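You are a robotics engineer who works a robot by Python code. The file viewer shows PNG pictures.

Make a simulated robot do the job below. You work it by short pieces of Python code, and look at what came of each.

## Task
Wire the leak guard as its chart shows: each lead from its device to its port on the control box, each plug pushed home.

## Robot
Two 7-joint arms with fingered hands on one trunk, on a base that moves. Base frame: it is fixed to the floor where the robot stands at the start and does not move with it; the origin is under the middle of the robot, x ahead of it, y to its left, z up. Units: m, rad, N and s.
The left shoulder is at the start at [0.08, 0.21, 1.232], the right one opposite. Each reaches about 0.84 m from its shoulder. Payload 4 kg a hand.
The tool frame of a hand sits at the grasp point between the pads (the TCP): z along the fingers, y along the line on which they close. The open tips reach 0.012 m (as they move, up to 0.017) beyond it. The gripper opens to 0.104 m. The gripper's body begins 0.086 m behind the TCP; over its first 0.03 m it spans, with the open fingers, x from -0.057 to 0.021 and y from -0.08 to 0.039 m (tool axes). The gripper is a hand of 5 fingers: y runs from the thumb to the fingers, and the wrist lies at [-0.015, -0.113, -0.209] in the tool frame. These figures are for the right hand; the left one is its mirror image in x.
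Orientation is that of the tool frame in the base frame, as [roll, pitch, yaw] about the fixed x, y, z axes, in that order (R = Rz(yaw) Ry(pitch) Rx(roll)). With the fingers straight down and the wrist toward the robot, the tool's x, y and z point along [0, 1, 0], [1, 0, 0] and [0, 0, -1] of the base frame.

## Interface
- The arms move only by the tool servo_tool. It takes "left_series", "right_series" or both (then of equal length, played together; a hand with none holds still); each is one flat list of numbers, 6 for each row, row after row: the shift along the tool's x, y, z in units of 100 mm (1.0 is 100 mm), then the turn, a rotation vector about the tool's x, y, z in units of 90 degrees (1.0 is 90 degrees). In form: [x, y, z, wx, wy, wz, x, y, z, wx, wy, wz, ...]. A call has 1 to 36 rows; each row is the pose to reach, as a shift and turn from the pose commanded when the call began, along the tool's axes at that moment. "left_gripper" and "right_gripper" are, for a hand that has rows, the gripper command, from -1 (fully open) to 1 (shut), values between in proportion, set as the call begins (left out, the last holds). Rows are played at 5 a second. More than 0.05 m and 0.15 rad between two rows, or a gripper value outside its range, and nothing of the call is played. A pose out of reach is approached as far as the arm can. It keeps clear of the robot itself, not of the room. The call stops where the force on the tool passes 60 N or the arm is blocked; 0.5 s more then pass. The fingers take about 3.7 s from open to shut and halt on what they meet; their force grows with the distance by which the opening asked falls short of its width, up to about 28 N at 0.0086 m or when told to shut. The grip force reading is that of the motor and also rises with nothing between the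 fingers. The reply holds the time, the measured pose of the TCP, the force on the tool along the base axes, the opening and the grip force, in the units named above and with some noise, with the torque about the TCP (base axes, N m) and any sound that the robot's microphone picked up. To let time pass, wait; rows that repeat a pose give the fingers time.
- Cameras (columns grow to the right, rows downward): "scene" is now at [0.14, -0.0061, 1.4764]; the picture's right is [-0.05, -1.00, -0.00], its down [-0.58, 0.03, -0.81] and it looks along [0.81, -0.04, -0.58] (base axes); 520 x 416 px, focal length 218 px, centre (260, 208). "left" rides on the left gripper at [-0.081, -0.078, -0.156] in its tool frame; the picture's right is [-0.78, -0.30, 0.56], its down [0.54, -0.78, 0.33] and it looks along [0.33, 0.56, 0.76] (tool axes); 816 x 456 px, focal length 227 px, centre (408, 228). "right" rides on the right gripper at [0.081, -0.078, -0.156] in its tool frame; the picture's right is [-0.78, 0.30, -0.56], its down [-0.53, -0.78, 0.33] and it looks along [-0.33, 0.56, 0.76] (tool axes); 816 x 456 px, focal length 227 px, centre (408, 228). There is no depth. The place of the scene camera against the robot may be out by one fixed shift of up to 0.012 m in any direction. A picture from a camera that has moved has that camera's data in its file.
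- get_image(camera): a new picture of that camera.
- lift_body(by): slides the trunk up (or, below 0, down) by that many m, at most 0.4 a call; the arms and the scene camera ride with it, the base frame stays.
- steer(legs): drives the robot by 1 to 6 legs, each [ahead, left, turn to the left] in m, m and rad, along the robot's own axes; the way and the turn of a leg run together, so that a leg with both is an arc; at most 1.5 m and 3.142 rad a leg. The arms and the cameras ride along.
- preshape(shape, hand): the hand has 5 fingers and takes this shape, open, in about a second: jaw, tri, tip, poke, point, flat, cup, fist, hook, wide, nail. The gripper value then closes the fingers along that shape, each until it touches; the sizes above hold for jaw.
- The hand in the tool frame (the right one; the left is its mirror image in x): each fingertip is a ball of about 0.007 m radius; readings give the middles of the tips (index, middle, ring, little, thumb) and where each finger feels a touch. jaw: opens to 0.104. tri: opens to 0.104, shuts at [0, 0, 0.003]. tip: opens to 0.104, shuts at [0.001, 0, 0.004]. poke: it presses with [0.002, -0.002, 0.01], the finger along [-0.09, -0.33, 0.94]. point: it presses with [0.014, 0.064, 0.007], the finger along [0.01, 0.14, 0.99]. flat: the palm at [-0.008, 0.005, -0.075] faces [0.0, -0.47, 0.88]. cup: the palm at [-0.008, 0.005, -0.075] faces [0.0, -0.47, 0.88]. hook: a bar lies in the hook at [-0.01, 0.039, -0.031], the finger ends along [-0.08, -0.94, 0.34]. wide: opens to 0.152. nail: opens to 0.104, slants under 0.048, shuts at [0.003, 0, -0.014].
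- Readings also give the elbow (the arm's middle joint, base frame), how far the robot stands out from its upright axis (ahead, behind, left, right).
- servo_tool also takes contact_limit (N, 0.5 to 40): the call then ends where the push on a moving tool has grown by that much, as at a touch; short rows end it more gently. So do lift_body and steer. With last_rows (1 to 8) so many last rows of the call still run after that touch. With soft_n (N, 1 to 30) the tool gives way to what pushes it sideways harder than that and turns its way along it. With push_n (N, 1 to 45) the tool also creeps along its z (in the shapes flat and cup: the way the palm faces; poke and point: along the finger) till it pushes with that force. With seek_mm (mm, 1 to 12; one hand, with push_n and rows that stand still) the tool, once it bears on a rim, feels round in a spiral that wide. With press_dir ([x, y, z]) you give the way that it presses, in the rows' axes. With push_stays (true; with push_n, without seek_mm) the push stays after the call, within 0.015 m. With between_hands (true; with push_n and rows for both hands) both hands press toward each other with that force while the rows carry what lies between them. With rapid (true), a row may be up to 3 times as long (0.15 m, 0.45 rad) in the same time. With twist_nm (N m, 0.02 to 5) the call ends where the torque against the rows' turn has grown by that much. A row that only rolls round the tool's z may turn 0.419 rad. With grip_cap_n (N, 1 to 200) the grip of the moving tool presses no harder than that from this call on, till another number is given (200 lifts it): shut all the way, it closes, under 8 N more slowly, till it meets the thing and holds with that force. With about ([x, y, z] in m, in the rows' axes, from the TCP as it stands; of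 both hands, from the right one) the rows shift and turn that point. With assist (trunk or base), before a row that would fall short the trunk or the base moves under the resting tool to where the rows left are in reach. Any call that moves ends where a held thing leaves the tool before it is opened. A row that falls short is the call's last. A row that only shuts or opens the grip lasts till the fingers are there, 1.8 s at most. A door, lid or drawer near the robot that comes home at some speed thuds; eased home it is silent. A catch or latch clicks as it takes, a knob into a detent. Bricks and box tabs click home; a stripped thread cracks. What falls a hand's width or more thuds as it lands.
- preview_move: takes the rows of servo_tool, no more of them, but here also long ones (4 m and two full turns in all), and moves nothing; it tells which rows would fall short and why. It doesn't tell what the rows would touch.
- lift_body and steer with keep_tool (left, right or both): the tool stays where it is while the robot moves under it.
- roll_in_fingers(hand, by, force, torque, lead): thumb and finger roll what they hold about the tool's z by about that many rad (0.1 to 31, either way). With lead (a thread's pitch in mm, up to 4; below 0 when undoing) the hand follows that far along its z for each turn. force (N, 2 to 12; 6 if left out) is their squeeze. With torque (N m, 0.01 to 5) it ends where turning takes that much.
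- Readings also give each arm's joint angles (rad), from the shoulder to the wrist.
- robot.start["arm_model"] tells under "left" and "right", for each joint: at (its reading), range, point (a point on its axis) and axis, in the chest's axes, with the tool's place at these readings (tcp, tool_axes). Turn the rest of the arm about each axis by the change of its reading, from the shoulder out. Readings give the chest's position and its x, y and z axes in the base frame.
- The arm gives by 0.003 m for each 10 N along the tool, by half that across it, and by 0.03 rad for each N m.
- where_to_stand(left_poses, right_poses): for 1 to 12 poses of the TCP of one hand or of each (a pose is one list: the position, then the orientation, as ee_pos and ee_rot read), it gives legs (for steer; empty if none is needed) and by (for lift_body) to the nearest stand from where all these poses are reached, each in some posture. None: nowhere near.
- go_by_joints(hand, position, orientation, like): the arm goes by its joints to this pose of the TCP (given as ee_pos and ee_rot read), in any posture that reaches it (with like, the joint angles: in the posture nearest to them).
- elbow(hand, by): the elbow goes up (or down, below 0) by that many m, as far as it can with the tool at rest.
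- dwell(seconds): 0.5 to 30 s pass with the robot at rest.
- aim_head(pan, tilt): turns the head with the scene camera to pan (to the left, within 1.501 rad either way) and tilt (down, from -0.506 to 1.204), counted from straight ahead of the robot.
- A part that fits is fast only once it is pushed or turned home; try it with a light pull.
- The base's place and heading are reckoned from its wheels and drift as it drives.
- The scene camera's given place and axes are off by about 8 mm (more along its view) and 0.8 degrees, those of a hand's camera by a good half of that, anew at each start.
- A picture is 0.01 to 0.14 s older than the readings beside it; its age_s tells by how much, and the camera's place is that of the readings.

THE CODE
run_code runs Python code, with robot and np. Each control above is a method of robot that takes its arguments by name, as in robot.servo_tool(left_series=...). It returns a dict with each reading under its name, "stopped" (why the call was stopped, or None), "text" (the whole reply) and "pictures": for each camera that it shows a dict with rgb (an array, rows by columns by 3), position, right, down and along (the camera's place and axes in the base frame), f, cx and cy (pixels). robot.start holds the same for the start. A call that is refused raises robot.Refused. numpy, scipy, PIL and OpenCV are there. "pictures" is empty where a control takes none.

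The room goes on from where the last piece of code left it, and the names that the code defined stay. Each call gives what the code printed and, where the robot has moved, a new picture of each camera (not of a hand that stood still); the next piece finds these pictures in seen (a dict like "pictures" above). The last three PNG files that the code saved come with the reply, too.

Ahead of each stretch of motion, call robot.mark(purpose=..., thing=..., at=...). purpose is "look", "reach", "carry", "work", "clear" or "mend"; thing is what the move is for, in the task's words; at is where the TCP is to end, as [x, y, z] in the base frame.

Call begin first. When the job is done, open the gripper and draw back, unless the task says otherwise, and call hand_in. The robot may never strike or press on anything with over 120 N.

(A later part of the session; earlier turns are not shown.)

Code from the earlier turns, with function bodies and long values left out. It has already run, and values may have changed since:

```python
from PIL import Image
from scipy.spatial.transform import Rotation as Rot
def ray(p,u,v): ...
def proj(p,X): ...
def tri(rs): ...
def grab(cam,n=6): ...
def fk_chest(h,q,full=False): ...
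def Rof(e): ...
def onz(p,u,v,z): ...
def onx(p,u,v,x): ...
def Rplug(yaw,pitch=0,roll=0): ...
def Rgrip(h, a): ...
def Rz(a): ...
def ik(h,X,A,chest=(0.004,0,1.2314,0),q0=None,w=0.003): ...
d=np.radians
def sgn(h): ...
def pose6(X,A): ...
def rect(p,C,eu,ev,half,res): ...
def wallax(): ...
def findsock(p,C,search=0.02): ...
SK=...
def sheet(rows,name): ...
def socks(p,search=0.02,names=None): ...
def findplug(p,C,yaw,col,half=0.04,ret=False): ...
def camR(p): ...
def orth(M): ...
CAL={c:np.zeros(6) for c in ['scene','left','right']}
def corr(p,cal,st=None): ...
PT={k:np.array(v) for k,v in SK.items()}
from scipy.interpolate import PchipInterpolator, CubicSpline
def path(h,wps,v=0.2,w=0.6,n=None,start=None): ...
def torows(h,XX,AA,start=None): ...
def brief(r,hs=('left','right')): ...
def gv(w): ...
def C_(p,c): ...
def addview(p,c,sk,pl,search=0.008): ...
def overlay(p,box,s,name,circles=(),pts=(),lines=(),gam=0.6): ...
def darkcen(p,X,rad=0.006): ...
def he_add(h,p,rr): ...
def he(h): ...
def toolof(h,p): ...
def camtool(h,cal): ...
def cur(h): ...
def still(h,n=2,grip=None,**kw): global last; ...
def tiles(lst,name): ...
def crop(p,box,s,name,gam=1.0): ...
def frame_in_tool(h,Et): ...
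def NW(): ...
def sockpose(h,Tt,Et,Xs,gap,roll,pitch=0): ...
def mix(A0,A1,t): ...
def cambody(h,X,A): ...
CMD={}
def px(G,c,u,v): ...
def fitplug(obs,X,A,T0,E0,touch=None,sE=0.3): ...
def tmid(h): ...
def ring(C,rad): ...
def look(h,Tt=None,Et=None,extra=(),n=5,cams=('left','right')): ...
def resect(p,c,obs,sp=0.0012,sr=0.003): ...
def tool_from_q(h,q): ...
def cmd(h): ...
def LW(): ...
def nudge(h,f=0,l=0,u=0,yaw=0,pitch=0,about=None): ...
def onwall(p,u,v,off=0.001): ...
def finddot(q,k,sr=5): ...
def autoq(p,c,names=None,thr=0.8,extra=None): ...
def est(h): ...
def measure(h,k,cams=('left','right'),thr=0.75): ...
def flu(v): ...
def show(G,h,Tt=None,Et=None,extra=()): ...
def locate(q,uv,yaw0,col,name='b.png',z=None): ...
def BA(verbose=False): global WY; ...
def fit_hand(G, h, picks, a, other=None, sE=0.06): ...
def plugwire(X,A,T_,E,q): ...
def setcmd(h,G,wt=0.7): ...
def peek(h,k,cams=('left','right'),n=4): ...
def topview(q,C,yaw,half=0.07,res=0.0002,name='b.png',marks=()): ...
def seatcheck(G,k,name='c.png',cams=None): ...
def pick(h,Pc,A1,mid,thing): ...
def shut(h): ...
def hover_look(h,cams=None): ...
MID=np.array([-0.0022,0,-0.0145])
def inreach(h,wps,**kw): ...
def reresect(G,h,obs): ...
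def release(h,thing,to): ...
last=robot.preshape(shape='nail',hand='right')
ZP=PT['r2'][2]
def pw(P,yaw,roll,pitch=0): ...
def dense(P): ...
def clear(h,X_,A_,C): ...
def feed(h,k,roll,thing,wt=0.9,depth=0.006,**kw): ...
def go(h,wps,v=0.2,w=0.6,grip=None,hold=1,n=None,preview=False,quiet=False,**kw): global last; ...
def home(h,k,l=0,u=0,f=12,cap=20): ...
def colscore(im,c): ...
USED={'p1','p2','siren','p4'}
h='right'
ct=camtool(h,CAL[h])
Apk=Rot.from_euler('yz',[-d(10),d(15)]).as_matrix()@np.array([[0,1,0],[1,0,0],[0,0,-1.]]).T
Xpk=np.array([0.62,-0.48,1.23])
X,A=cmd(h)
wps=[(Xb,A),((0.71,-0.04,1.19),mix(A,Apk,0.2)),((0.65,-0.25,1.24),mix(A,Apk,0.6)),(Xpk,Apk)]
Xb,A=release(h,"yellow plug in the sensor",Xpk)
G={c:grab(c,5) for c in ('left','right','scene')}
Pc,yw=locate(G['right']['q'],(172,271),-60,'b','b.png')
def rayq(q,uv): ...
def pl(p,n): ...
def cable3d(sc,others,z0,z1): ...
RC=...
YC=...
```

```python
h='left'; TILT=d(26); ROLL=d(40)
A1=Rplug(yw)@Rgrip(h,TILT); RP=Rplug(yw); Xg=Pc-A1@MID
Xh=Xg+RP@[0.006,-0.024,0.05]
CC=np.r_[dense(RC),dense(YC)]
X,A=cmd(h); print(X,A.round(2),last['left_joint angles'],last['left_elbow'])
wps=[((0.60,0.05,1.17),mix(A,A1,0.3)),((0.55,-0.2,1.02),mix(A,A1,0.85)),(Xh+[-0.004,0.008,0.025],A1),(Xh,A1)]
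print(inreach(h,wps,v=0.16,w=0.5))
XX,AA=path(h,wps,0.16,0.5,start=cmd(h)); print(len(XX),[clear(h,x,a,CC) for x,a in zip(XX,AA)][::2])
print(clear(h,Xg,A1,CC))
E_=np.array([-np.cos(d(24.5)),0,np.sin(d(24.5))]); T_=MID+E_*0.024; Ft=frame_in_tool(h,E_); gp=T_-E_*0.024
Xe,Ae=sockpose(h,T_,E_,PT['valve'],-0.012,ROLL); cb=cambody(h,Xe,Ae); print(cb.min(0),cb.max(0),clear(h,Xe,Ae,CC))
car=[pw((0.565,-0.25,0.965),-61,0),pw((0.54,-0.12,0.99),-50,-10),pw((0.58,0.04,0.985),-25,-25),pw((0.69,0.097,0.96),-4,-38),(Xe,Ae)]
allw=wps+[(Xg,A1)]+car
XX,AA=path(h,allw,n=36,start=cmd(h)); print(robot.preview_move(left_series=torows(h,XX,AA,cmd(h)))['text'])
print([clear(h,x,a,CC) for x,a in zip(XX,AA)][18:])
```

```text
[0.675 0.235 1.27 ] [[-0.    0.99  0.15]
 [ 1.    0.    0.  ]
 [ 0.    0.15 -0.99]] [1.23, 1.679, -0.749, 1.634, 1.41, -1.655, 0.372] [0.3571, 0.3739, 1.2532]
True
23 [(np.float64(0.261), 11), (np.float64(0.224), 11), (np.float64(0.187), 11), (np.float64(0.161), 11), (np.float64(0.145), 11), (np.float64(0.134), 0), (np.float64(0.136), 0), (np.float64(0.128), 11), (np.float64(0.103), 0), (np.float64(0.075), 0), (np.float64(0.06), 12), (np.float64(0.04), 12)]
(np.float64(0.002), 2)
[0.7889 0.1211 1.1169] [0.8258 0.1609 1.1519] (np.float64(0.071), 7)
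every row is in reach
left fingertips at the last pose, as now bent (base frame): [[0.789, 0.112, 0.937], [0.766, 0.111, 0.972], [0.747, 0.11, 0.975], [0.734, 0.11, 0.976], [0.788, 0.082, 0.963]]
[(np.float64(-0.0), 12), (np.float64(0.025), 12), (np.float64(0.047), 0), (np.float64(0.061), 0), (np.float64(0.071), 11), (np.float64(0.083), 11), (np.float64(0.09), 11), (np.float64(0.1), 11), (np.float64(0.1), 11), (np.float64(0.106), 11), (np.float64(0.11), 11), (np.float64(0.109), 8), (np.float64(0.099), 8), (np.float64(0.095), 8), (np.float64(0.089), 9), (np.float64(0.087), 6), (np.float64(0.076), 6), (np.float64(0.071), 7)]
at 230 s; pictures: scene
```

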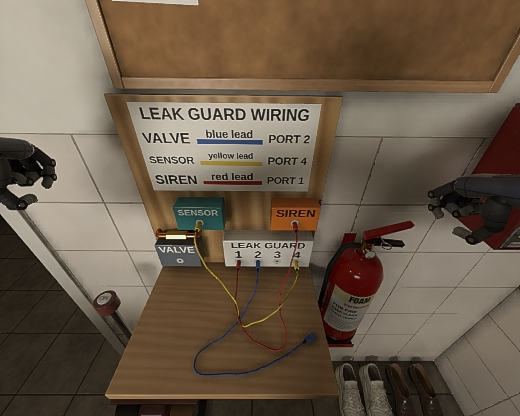

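```python
robot.mark(purpose="reach",thing="blue lead's second plug",at=Xg.tolist())
go(h,wps,v=0.16,w=0.5,hold=2,grip=gv(0.025))
G=hover_look(h,['left','right'])
topview(G[h]['q'],Pc,yw)
tiles([(G['right'],(20,150,280,380),4)],'a.png')
```

```text
stopped: None clock 235.9
left [0.5704, -0.2962, 0.9262] [-3.139, 0.451, 2.072] F [0.4, -0.2, 0.4] M [0.01, 0.0, -0.01] w 0.0248 g 0.0 
   q [-0.367, 1.396, -1.852, 1.564, 0.688, -1.623, 2.719] elb [0.552, 0.0032, 1.1876] chest z 1.2348 
   tips [[-0.0024, 0.0201, -0.0143], [0.0095, -0.0036, -0.0466], [0.0257, -0.0073, -0.0557], [0.0364, -0.0077, -0.0624], [-0.0023, -0.0196, -0.0153]]
   left_mean force : [0.12, 0.15, -0.14]
   right_mean force : [-0.07, 0.37, -0.05]
   left joints allow a turn about the tool's z of : [6.283, -0.873]
   err mm [-1.7  0.1  2.1] deg [0.03 0.17 0.12]
   valve [-0.1 -0.2] 0.95;   p3 [ 0.1 -0.5] 0.97;
resect left [-0.1  0.2 -0.3  0.2  0.7 -0.2] [ 0. -0. -0.  0.]
   valve [0.4 0.6] 0.91;   p3 [0.1 0.1] 0.97;
resect right [-0.2 -0.2  0.2  1.  -0.   0.1] [-0.  -0.1  0.   0.1]
true-cmd [-0.0016  0.0003  0.0023]
at 236 s; pictures: scene, left, b.png, a.png
```

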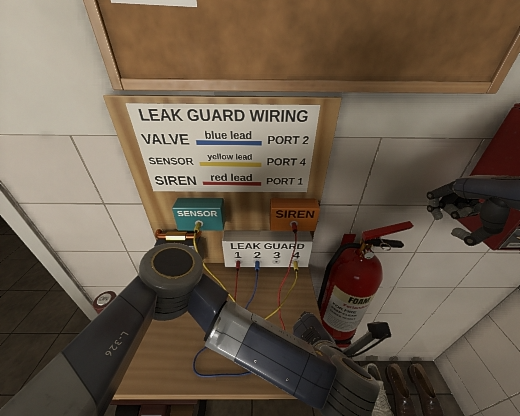

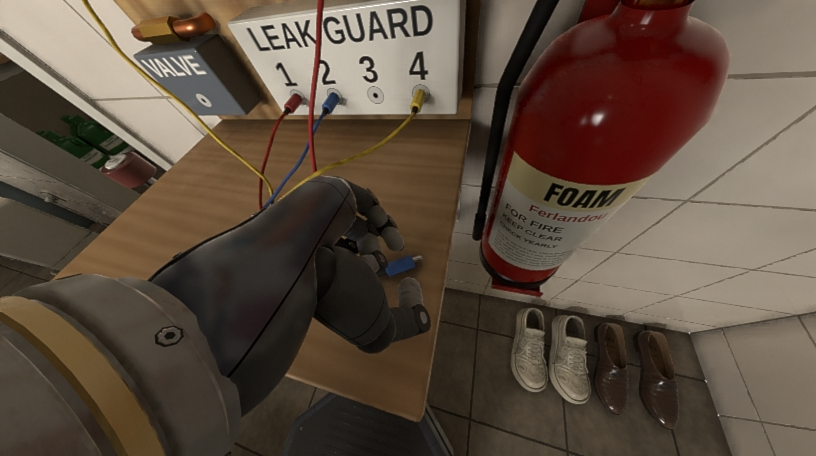

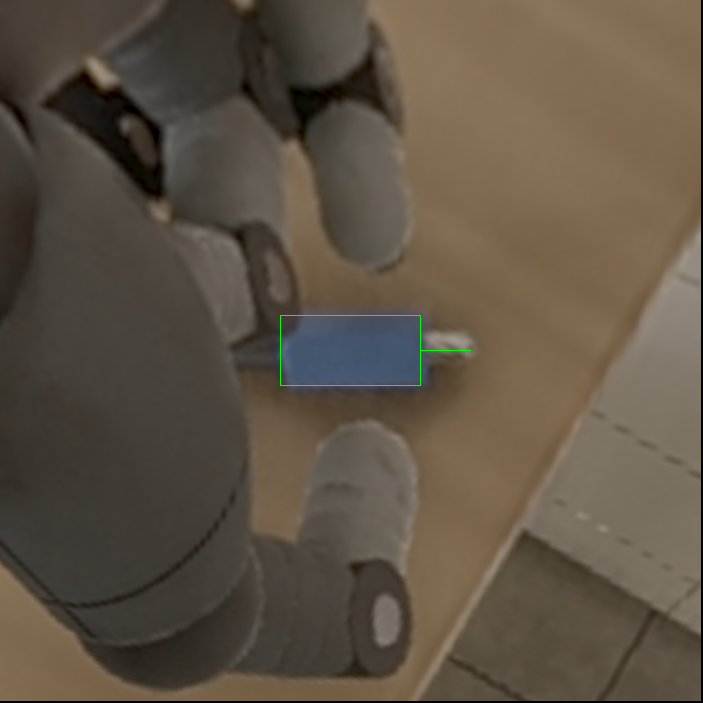

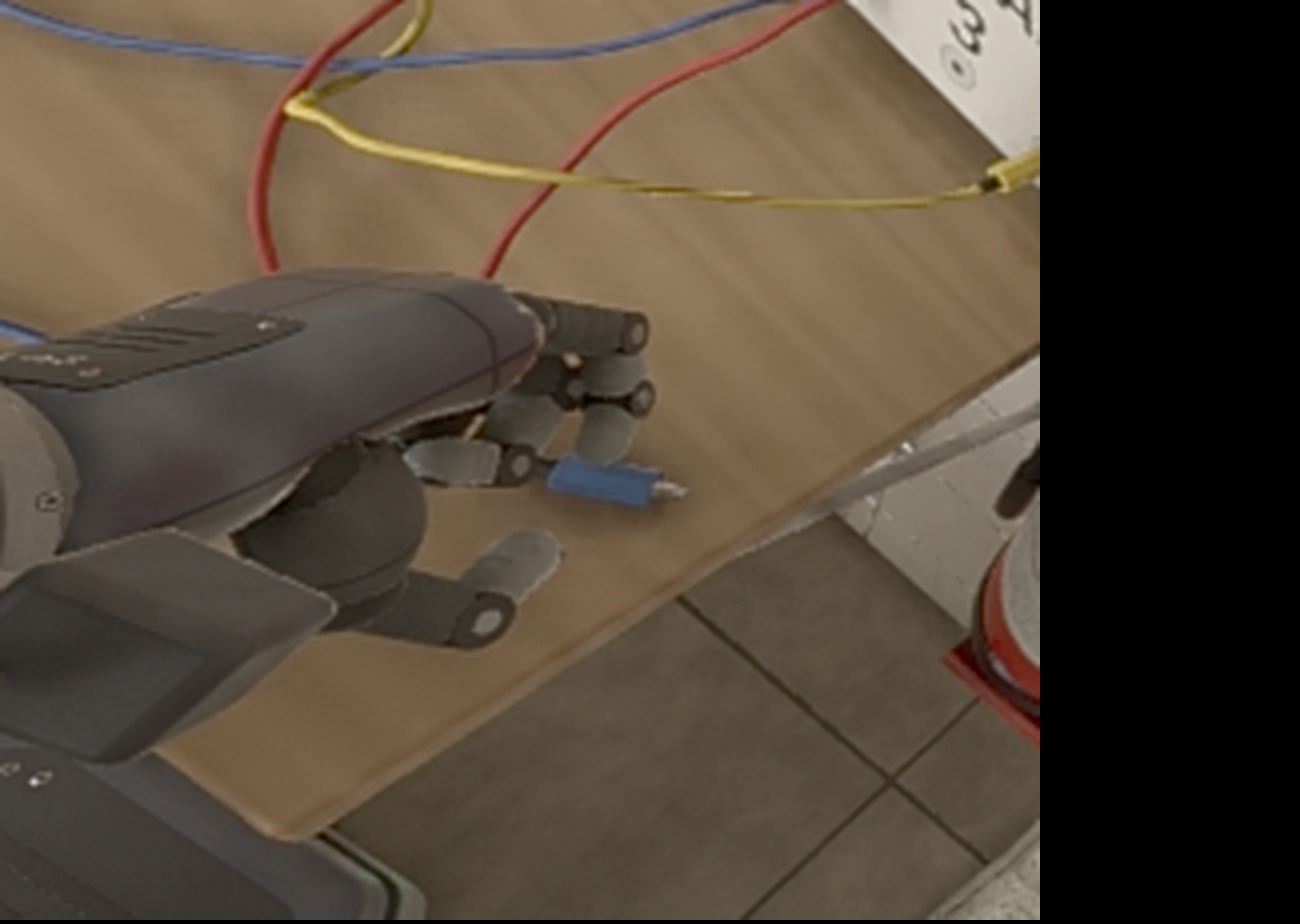

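```python
setcmd(h,G,0.9)
yw+=d(1); RP=Rplug(yw); A1=RP@Rgrip(h,TILT); Xg=Pc-A1@MID
go(h,[(Xg+RP@[0.005,-0.004,0.02],A1),(Xg+RP@[0.002,0,0.009],A1),(Xg+[0,0,0.002],A1)],v=0.04,w=0.3,hold=0,quiet=True)
Xc=cmd(h)[0].copy(); still(h,4,push_n=3,press_dir=(A1.T@[0,0,-1.]).tolist())
X,A=est(h); print('mid at',X+A@MID,Pc); Xc[2]=X[2]-0.001; CMD[h]=(Xc,A1); z=(X+A@MID)[2]
assert z<ZP+0.0012
shut(h)
robot.mark(purpose="carry",thing="blue lead's second plug to the valve",at=[0.77,0.09,0.94])
X,A=cmd(h)
go(h,[(X+[0,0,0.015],A)],v=0.03,hold=2,grip=1.0,grip_cap_n=13)
G=look(h,cams=(h,'right'))
```

```text
err mm [-0.6  0.1  0.5] deg [0.23 0.27 0.11]
stopped: None clock 239.5
left [0.5922, -0.2798, 0.8738] [-3.139, 0.45, 2.091] F [-0.8, -0.1, 4.4] M [0.03, 0.05, -0.01] w 0.0248 g 0.0 
   q [-0.326, 1.318, -1.953, 1.494, 0.613, -1.511, 2.758] elb [0.5496, 0.0127, 1.1666] chest z 1.233 
   tips [[-0.0024, 0.0201, -0.0143], [0.0095, -0.0036, -0.0466], [0.0257, -0.0073, -0.0557], [0.0364, -0.0077, -0.0624], [-0.0035, -0.0206, -0.0136]]
   left_mean force : [-0.17, 0.18, 1.78]
   left_touch : [[0.0036, 0.0213, -0.0074], None, None, None, [0.002, -0.0221, -0.0082]]
   right_mean force : [0.07, -0.06, -0.18]
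   left joints allow a turn about the tool's z of : [2.269, -2.269]
mid at [ 0.5891 -0.2755  0.888 ] [ 0.5885 -0.2758  0.8886]
stopped: None clock 241.4
left [0.5922, -0.2797, 0.8737] [3.141, 0.447, 2.09] F [0.9, -0.3, 2.3] M [0.02, -0.05, 0.02] w 0.0091 g 5.7 
   q [-0.326, 1.318, -1.951, 1.496, 0.611, -1.513, 2.756] elb [0.5517, 0.0126, 1.1662] chest z 1.233 
   tips [[-0.0033, 0.0103, -0.0144], [0.0087, -0.0044, -0.0565], [0.0241, -0.0072, -0.0632], [0.0354, -0.008, -0.0675], [-0.0029, -0.0135, -0.0149]]
   left_mean force : [0.59, -0.08, 3.32]
   left_touch : [[-0.0023, 0.0075, -0.0123], None, None, None, [-0.0029, -0.0083, -0.0145]]
   right_mean force : [-0.15, -0.06, -0.2]
   left joints allow a turn about the tool's z of : [2.269, -2.269]
stopped: None clock 243.0
left [0.59, -0.2803, 0.889] [-3.14, 0.447, 2.09] F [-0.8, -0.4, 0.2] M [-0.01, 0.0, -0.03] w 0.0081 g 5.7 
   q [-0.316, 1.34, -1.923, 1.522, 0.628, -1.539, 2.737] elb [0.555, 0.018, 1.1706] chest z 1.233 
   tips [[-0.0043, 0.0103, -0.0126], [0.0088, -0.002, -0.0588], [0.0248, -0.0056, -0.0659], [0.0372, -0.0049, -0.0713], [-0.0029, -0.0139, -0.016]]
   left_mean force : [0.14, 0.25, 0.42]
   left_touch : [[-0.0043, 0.0061, -0.0128], None, None, None, [-0.0022, -0.008, -0.014]]
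   right_mean force : [-0.06, 0.11, 0.0]
   left joints allow a turn about the tool's z of : [2.094, -1.222]
   err mm [-0.6  0.1  0.6] deg [0.24 0.27 0.15]
at 243 s; pictures: scene, left, a.png
```

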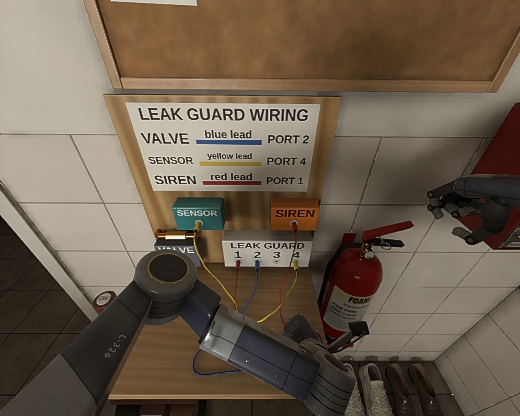

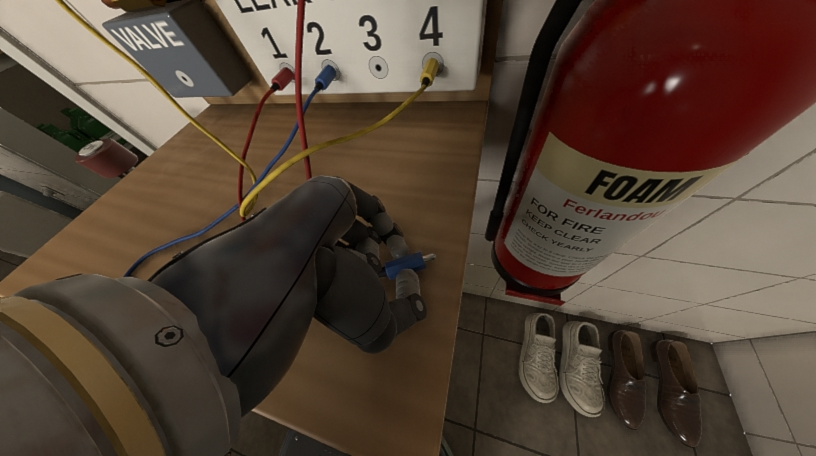

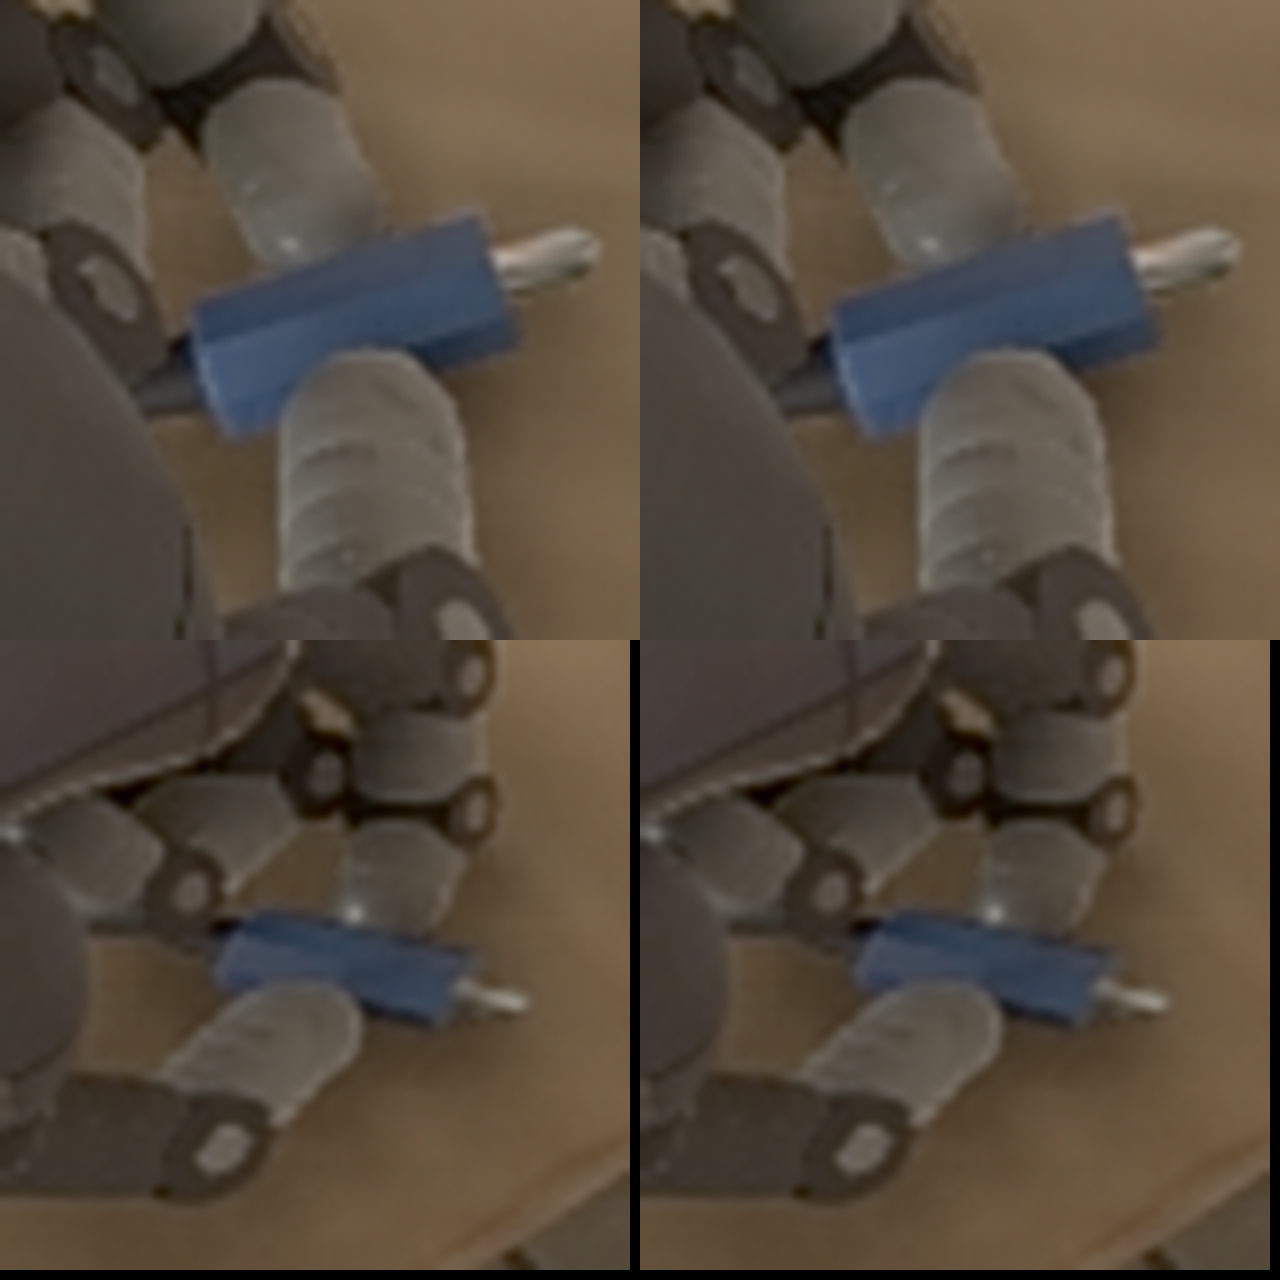

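```python
for c in G: autoq(G[c],c,['valve','p3'],0.8)
G[h]['tool']=tool_from_q(h,G[h]['q'])
Tt,Et=fit_hand(G,h,{'tip':(602,245),'front':(500,275),'rear':(207,371)},d(24.5),{'right':{'tip':(531,1003),'front':(460,988),'rear':(236,953)}},0.1)
Xp,Ap=sockpose(h,Tt,Et,PT['valve'],0.014,ROLL)
Ft=frame_in_tool(h,Et); gp=Tt-Et*0.024
X,A=cmd(h)
print(X+A@gp, Rot.from_matrix(A@Ft).as_euler('ZYX',degrees=True), Xp, Xp+Ap@gp)
wps=[pw((0.565,-0.275,0.965),-61,0),pw((0.565,-0.14,1.04),-50,-10),pw((0.605,0.04,1.02),-22,-27),pw((0.70,0.097,0.958),-4,-38),(Xp,Ap)]
print(inreach(h,wps,v=0.11,w=0.4))
XX,AA=path(h,wps,0.11,0.4,start=cmd(h)); print(len(XX),[float(clear(h,x,a,CC)[0]) for x,a in zip(XX,AA)])
tiles([(G['right'],(20,110,280,380),4)],'a.png')
```

```text
valve [-0.5  0.2] 0.96;   p3 [-0.8  0.5] 0.99;
resect left [ 0.2 -0.6  0.2 -0.5 -0.5 -0.5] [-0.   0.   0.1 -0. ]
   valve [0.4 0.6] 0.91;   p3 [0.1 0.2] 0.97;
resect right [-0.1 -0.   0.2  0.9 -0.2  0.3] [-0. -0.  0.  0.]
T [-0.0264 -0.0014 -0.0026] E [-0.8908 -0.009   0.4542] yaw,pitch in hand [-0.5 -2.5] scale 0.006 grip to tip 0.0256 shift [ 0.0004 -0.0002 -0.    ] res [-0.3 -0.9 -0.3  0.1  0.8  0.3  0.5  0.9 -0.5  0.8 -0.3 -1.5 -0.  -0.4  0.2 -0.5 -0.2  0.6 -0.2 -0. ]
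[ 0.5892 -0.2788  0.9023] [-60.9278   1.0177  -0.0092] [0.7674 0.0882 0.9375] [0.7661 0.0965 0.9492]
True
31 [0.005, 0.015, 0.033, 0.053, 0.062, 0.062, 0.064, 0.072, 0.083, 0.085, 0.09, 0.099, 0.099, 0.093, 0.09, 0.09, 0.084, 0.08, 0.08, 0.082, 0.085, 0.091, 0.087, 0.087, 0.089, 0.094, 0.092, 0.089, 0.089, 0.085, 0.083]
at 243 s; pictures: scene, a.png
```

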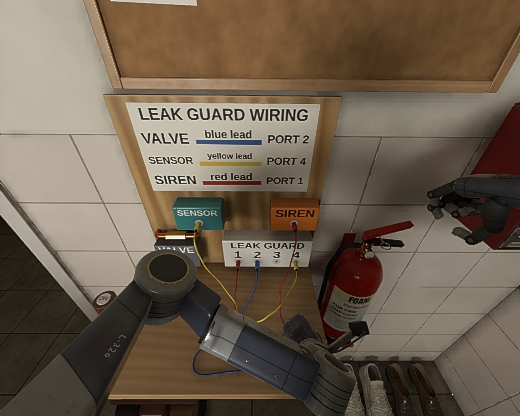

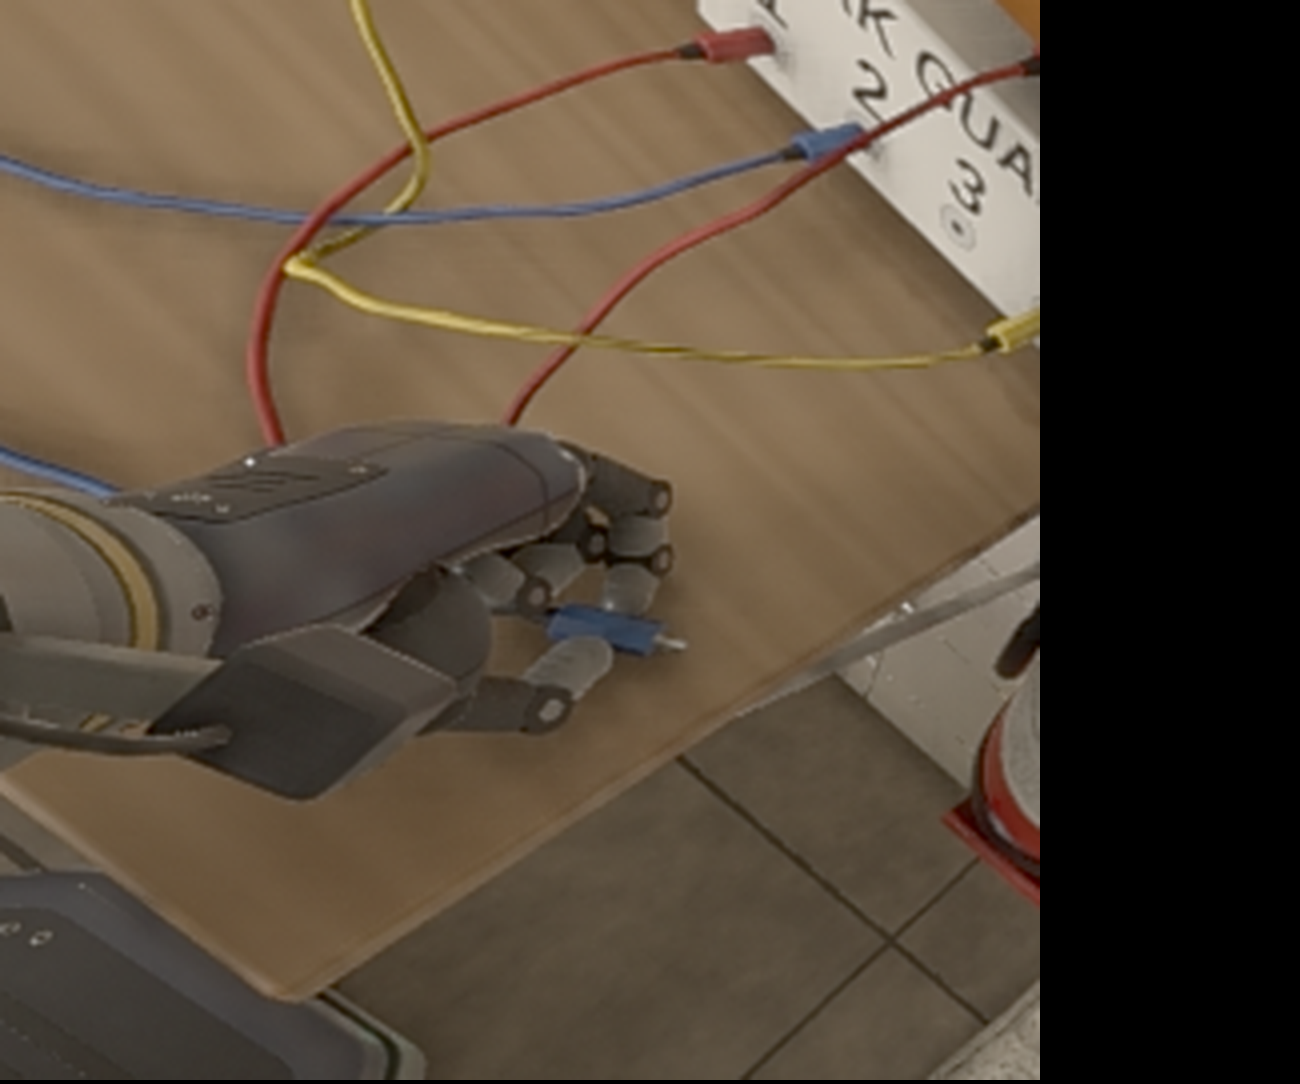

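```python
robot.mark(purpose="carry",thing="blue lead's second plug to the valve",at=Xp.tolist())
go(h,wps,v=0.11,w=0.4,hold=2,grip=1.0,grip_cap_n=21)
G=measure(h,'valve',('left','right'))
```

```text
stopped: None clock 249.9
left [0.7665, 0.0881, 0.9382] [-2.394, 0.348, -2.861] F [0.0, -0.1, -0.1] M [0.03, 0.02, 0.01] w 0.0073 g 9.9 
   q [0.878, 1.248, -1.543, 1.557, 1.019, -1.307, 2.531] elb [0.435, 0.32, 1.1362] chest z 1.2339 
   tips [[-0.0027, 0.0099, -0.0128], [0.0088, -0.002, -0.0588], [0.0259, -0.0038, -0.0655], [0.0372, -0.0049, -0.0713], [-0.0021, -0.0139, -0.0152]]
   left_mean force : [-0.05, -0.08, 0.16]
   left_touch : [[-0.0041, 0.0058, -0.0126], None, None, None, [-0.002, -0.0085, -0.0148]]
   right_mean force : [0.02, 0.23, 0.28]
   left joints allow a turn about the tool's z of : [6.283, -1.222]
   err mm [-1.7  0.4  0.8] deg [ 0.3   0.23 -0.1 ]
   valve [-1.5 -1.2] 0.87;
resect left [ 0.5 -1.   0.4 -1.1 -0.6 -0. ] [0. 0.]
   valve [-2.1 -1.1] 0.91;   p3 [-1.4 -0.5] 0.97;
resect right [ 0.4 -0.7  0.  -1.6 -1.2 -1.6] [-0.  -0.   0.1  0. ]
true-cmd [-1.9 -0.3  1.2] true-est [-0.1 -0.7  0.4]
tip-hole (f,l,u) [-15.78  -0.44   1.1 ]
at 250 s; pictures: scene, left, a.png
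```

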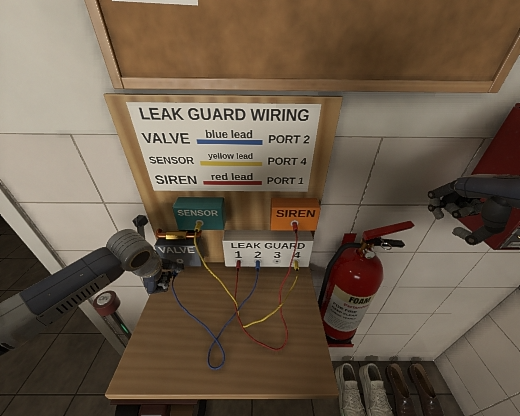

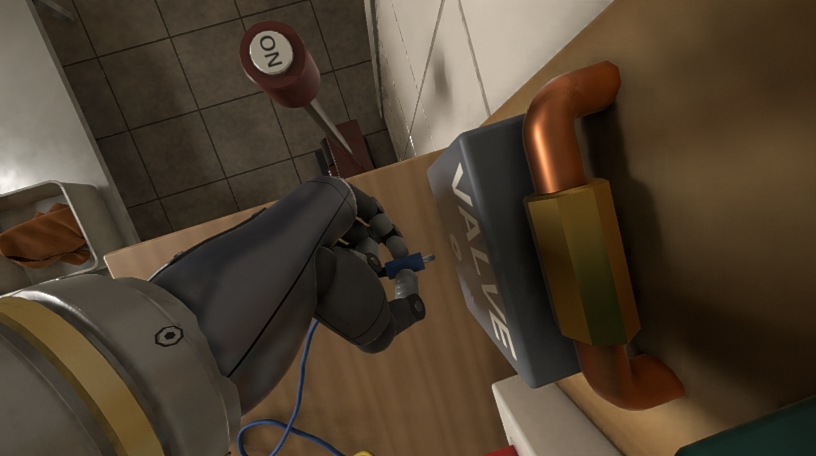

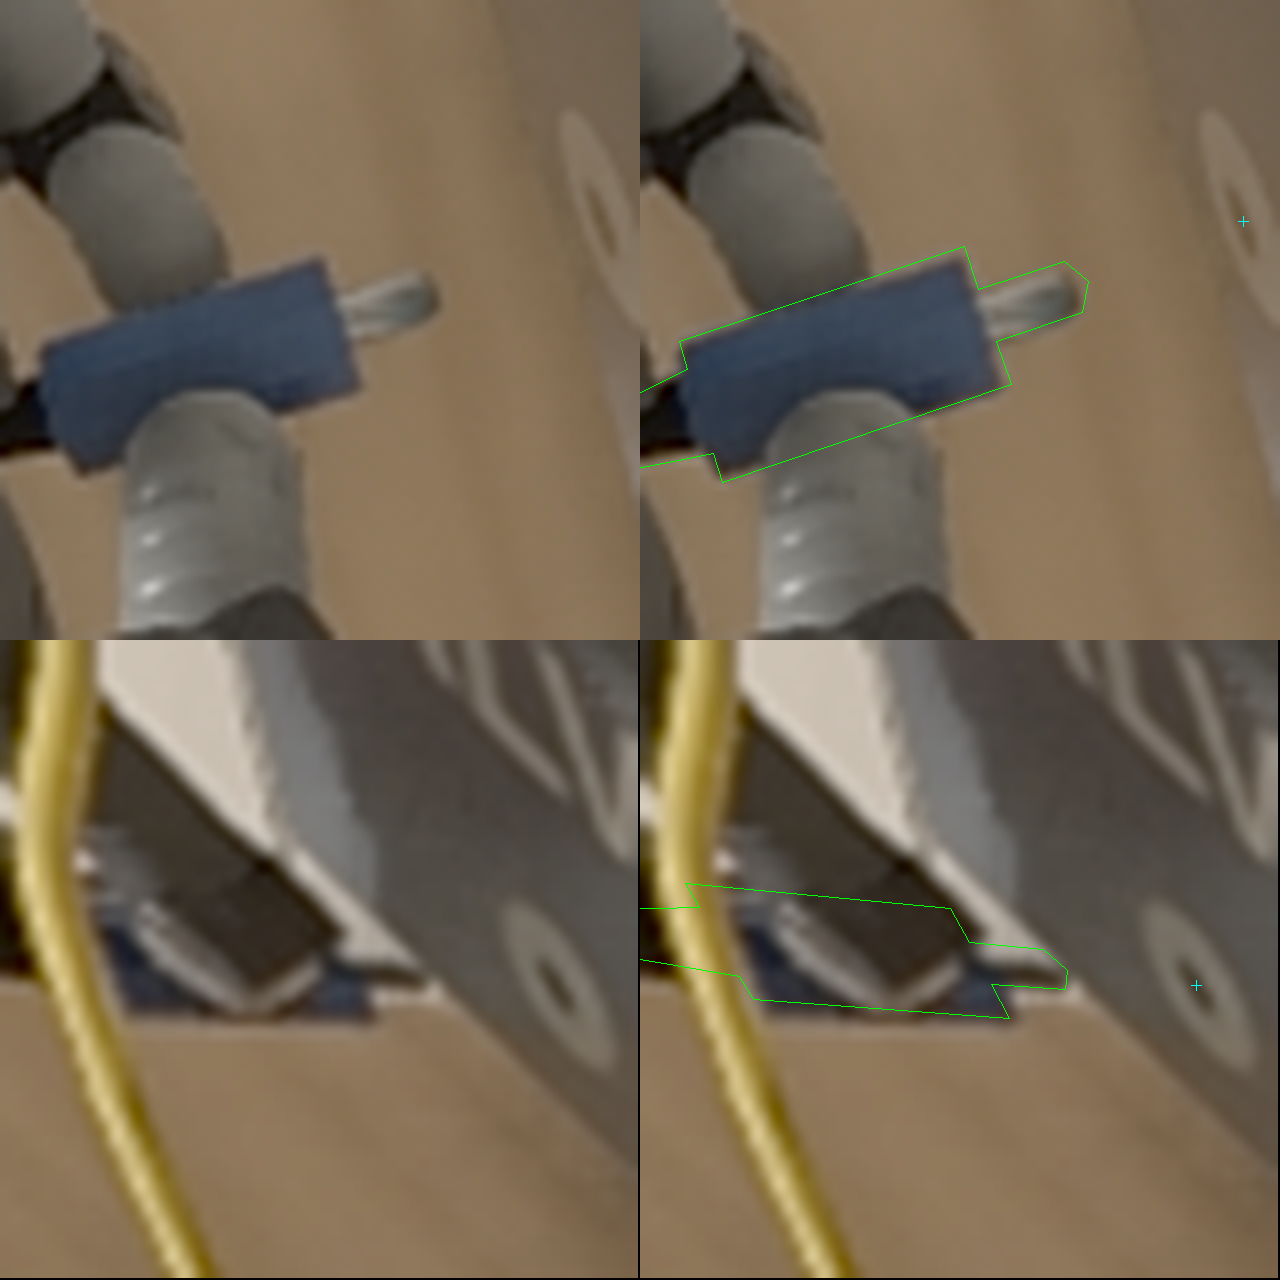

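```python
Tt,Et=fit_hand(G,h,{'tip':(441,291),'front':(342,322),'rear':(59,410)},Et,{'right':{'tip':(428,979),'front':(347,969),'rear':(99,961)}},0.15)
Xt,At=G[h]['tool']; print('tip-hole',flu(Xt+At@Tt-PT['valve']), 'dir',flu(At@Et)/1000)
show(G,h,Tt,Et,[PT['valve']])
Xe,Ae=sockpose(h,Tt,Et,PT['valve'],-0.012,ROLL); cb=cambody(h,Xe,Ae); print(cb.min(0),cb.max(0))
```

```text
T [-0.0254 -0.0017 -0.0024] E [-0.9071 -0.0466  0.4183] yaw,pitch in hand [-2.2  2.3] scale -0.018 grip to tip 0.025 shift [ 0.0007 -0.0002  0.0001] res [ 0.1 -0.1 -0.2  0.   0.6  0.1  0.4 -0.5 -0.2  0.7 -1.   0.2 -0.1  0.3 -0.6 -0.1  0.1  0.9 -0.3  0.1]
tip-hole [-16.67  -1.1    0.8 ] dir [ 0.9987 -0.006   0.0503]
[0.7901 0.1231 1.1174] [0.8265 0.1622 1.1519]
at 250 s; pictures: a.png
```

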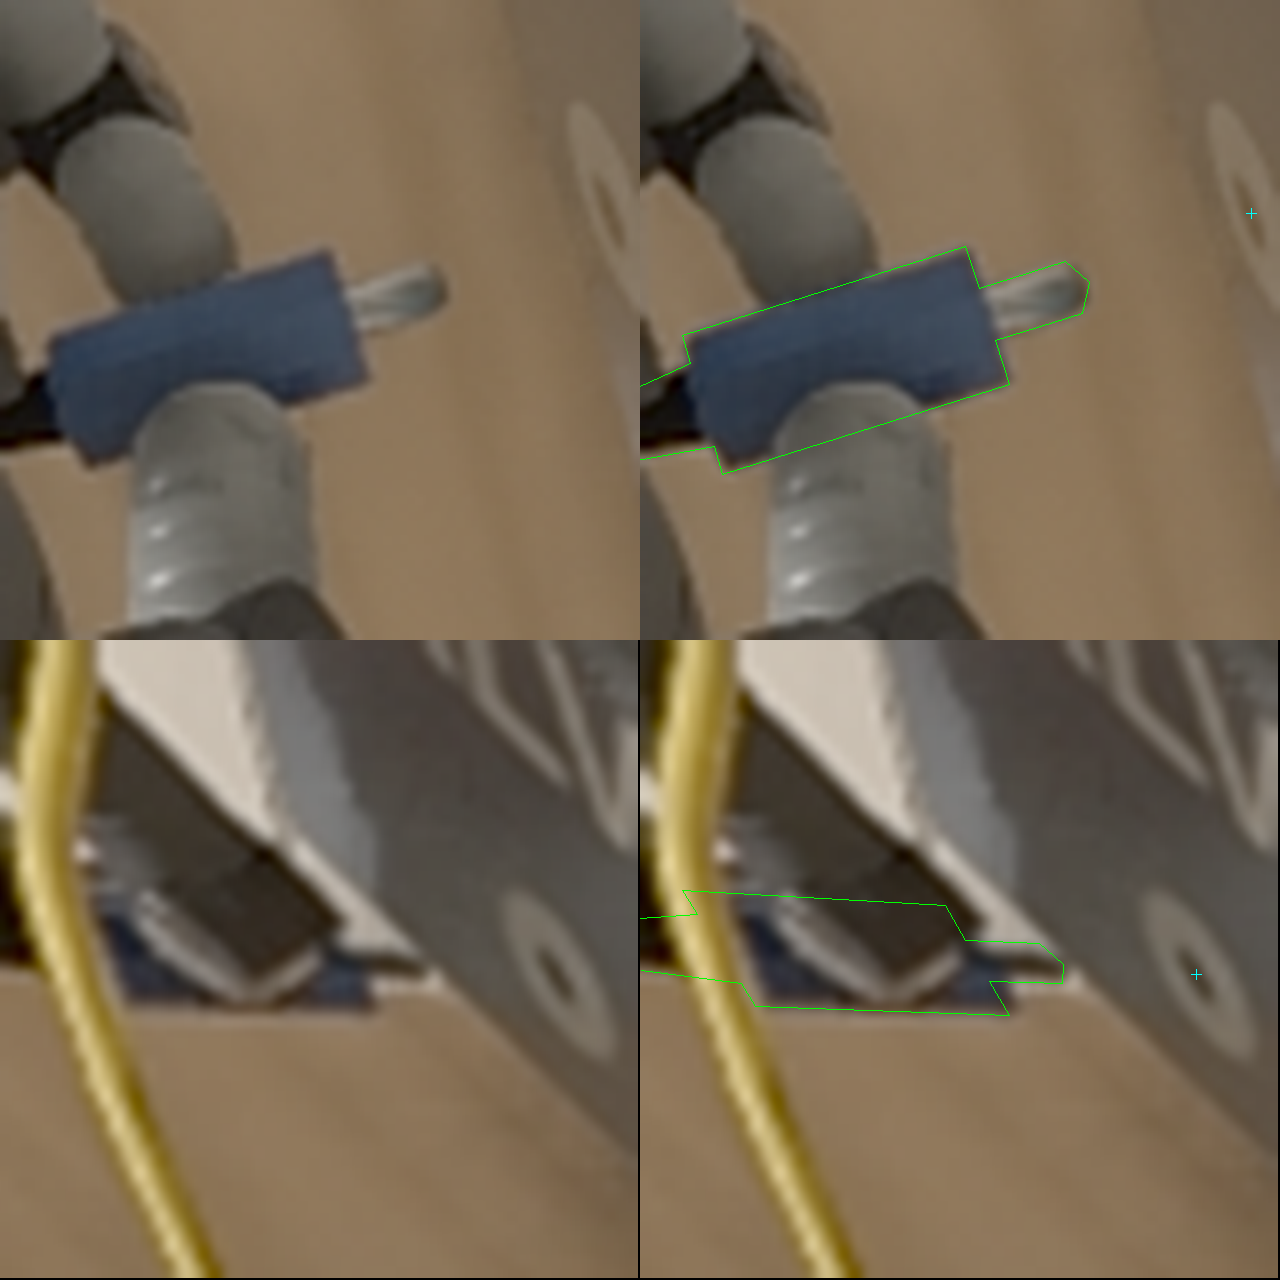

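```python
feed(h,'valve',ROLL,"blue plug into the valve",depth=0.0055,grip=1.0,grip_cap_n=15)
G=peek(h,'valve',('left','right'))
```

```text
stopped: None clock 253.0
left [0.7849, 0.0907, 0.9365] [-2.406, 0.298, -2.855] F [-4.3, 1.1, -1.5] M [-0.06, -0.07, 0.05] w 0.0073 g 15.0 
   q [0.798, 1.265, -1.499, 1.419, 1.08, -1.335, 2.471] elb [0.4541, 0.309, 1.1418] chest z 1.2326 
   tips [[-0.0064, 0.0096, -0.0129], [0.0088, -0.002, -0.0588], [0.0259, -0.0038, -0.0655], [0.0372, -0.0049, -0.0713], [-0.0024, -0.0131, -0.0159]]
   left_mean force : [-4.22, 0.59, -0.84]
   left_touch : [[-0.0073, 0.0048, -0.011], None, None, None, [-0.0058, -0.0082, -0.0107]]
   right_mean force : [0.11, 0.14, 0.47]
   left joints allow a turn about the tool's z of : [6.283, -1.396]
   err mm [-1.5  1.7 -2.2] deg [0.03 0.01 0.34]
   p3 [0.  0.6] 0.96;
resect right [ 0.2  0.2  0.2  1.  -0.9  0.2] [ 0. -0.]
tip-hole est [ 3.93  1.78 -2.18] cmd [ 5.5 -0.   0. ]
at 253 s; pictures: scene, left, a.png
```

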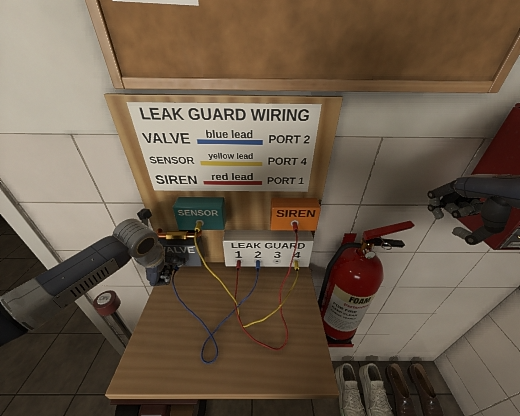

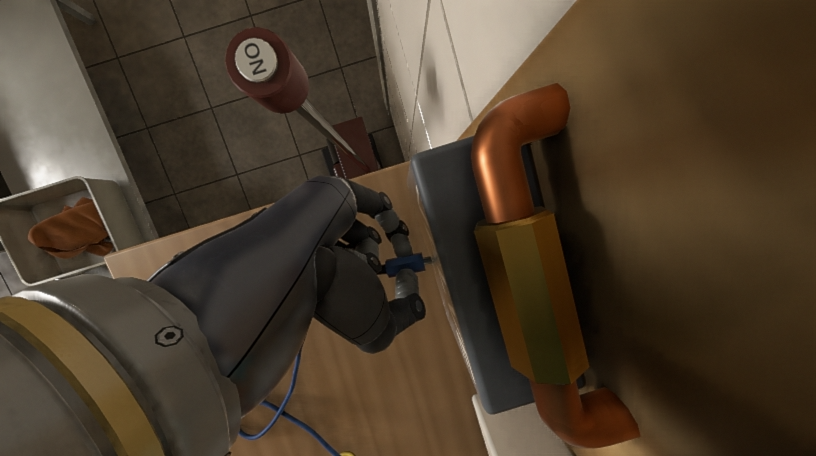

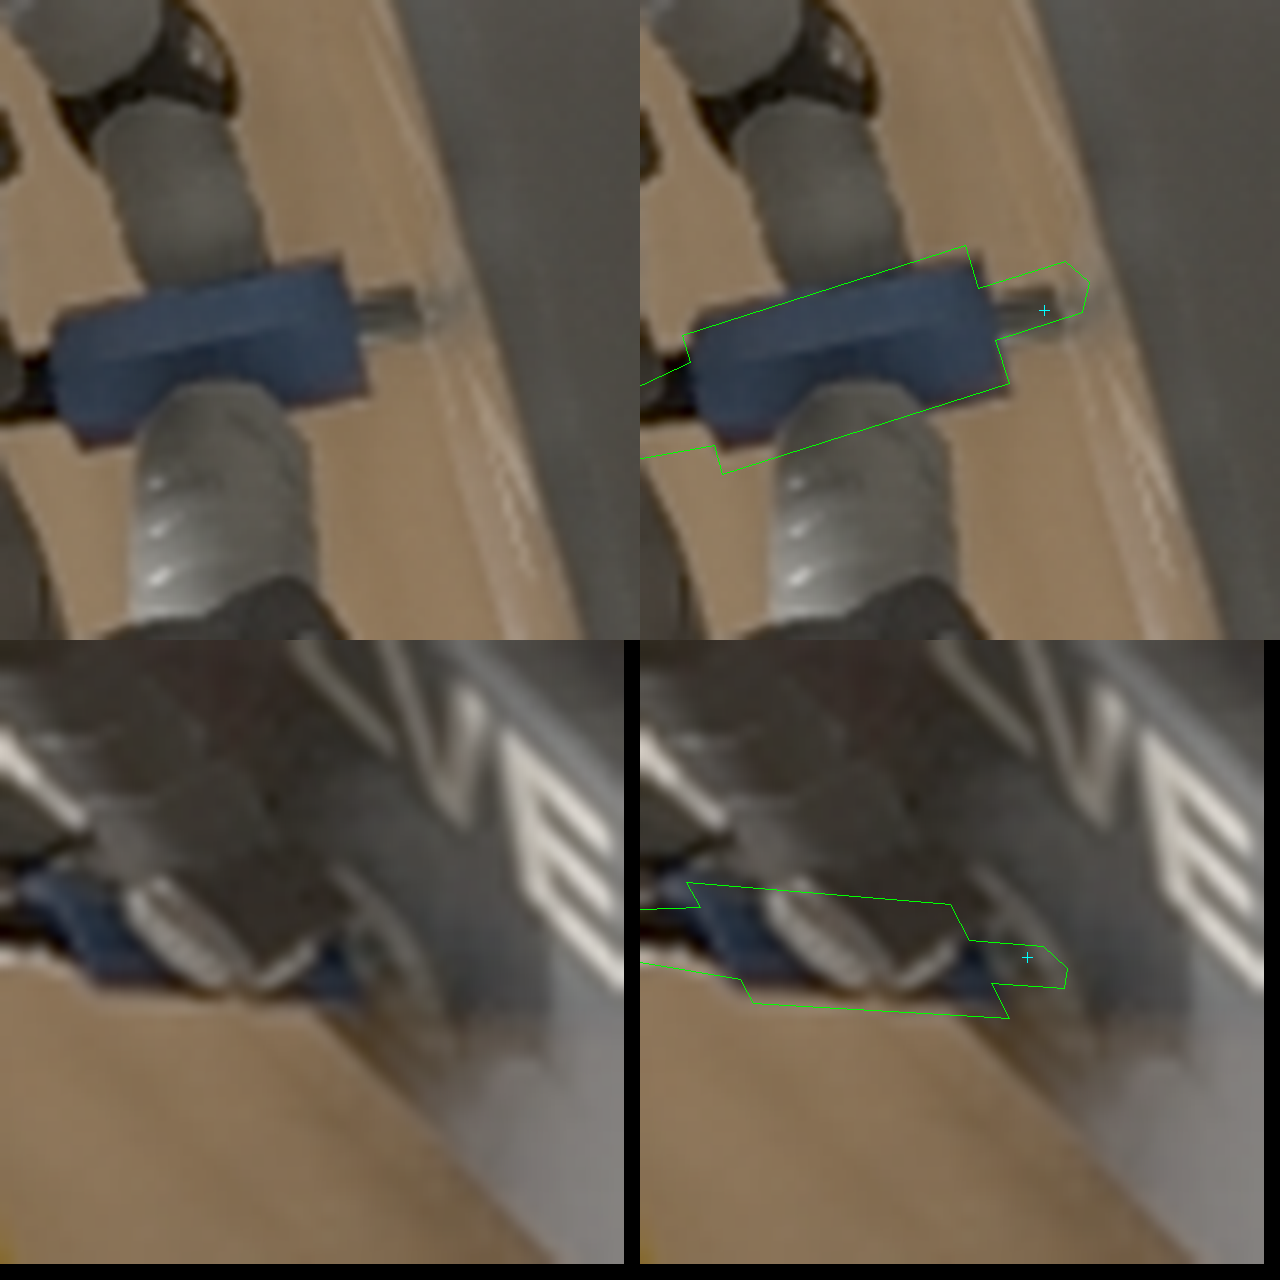

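```python
go(h,[nudge(h,3,-1.3,0.7),nudge(h,11.5,-1.6,0.7)],v=0.008,hold=2,grip=1.0,grip_cap_n=14.5,contact_limit=18)
if 'snap' in str(last.get('heard')) and not last['stopped']:
    F=-last[h+'_mean force'][0]
    go(h,[nudge(h,-min(10.5,(F+3)/2.0+3))],v=0.012,hold=2)
G=peek(h,'valve',('left','right'))
```

```text
stopped: None clock 255.5
left [0.7927, 0.0884, 0.9373] [-2.408, 0.294, -2.852] F [-13.3, 1.6, -2.2] M [-0.03, -0.09, 0.16] w 0.0074 g 14.4 
   q [0.766, 1.283, -1.503, 1.372, 1.101, -1.325, 2.463] elb [0.4628, 0.3021, 1.1447] chest z 1.233 
   tips [[-0.0064, 0.0096, -0.0129], [0.0088, -0.002, -0.0588], [0.0259, -0.0038, -0.0655], [0.0372, -0.0049, -0.0713], [-0.0024, -0.0131, -0.0159]]
   left_mean force : [-12.97, 1.54, -1.84]
   left_touch : [[-0.0092, 0.005, -0.0091], None, None, None, [-0.0051, -0.0072, -0.0123]]
   right_mean force : [0.06, 0.18, -0.44]
   left joints allow a turn about the tool's z of : [6.283, -1.396]
   heard : snap
   err mm [-5.2  2.8 -2.4] deg [0.07 0.26 0.5 ]
stopped: None clock 257.5
left [0.791, 0.0872, 0.9381] [-2.402, 0.301, -2.856] F [5.1, 0.0, -2.6] M [0.0, 0.03, -0.07] w 0.0065 g 14.6 
   q [0.787, 1.278, -1.503, 1.412, 1.091, -1.326, 2.473] elb [0.4593, 0.3052, 1.1431] chest z 1.2325 
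   tips [[-0.0058, 0.0099, -0.0117], [0.0088, -0.002, -0.0588], [0.0259, -0.0038, -0.0655], [0.0372, -0.0049, -0.0713], [-0.0061, -0.013, -0.0153]]
   left_mean force : [4.42, 0.61, -2.13]
   left_touch : [[-0.0068, 0.0064, -0.0096], None, None, None, [-0.0052, -0.0077, -0.0129]]
   right_mean force : [0.12, 0.27, -0.12]
   left joints allow a turn about the tool's z of : [6.283, -1.396]
   err mm [ 3.3  0.9 -1.7] deg [-0.08 -0.18  0.17]
   p3 [-0.1 -0.2] 0.97;
resect right [-0.  -0.1 -0.1 -0.5  0.2 -0.2] [0. 0.]
tip-hole est [ 9.66 -0.46 -0.91] cmd [ 6.5 -1.6  0.7]
at 258 s; pictures: scene, left, a.png
```

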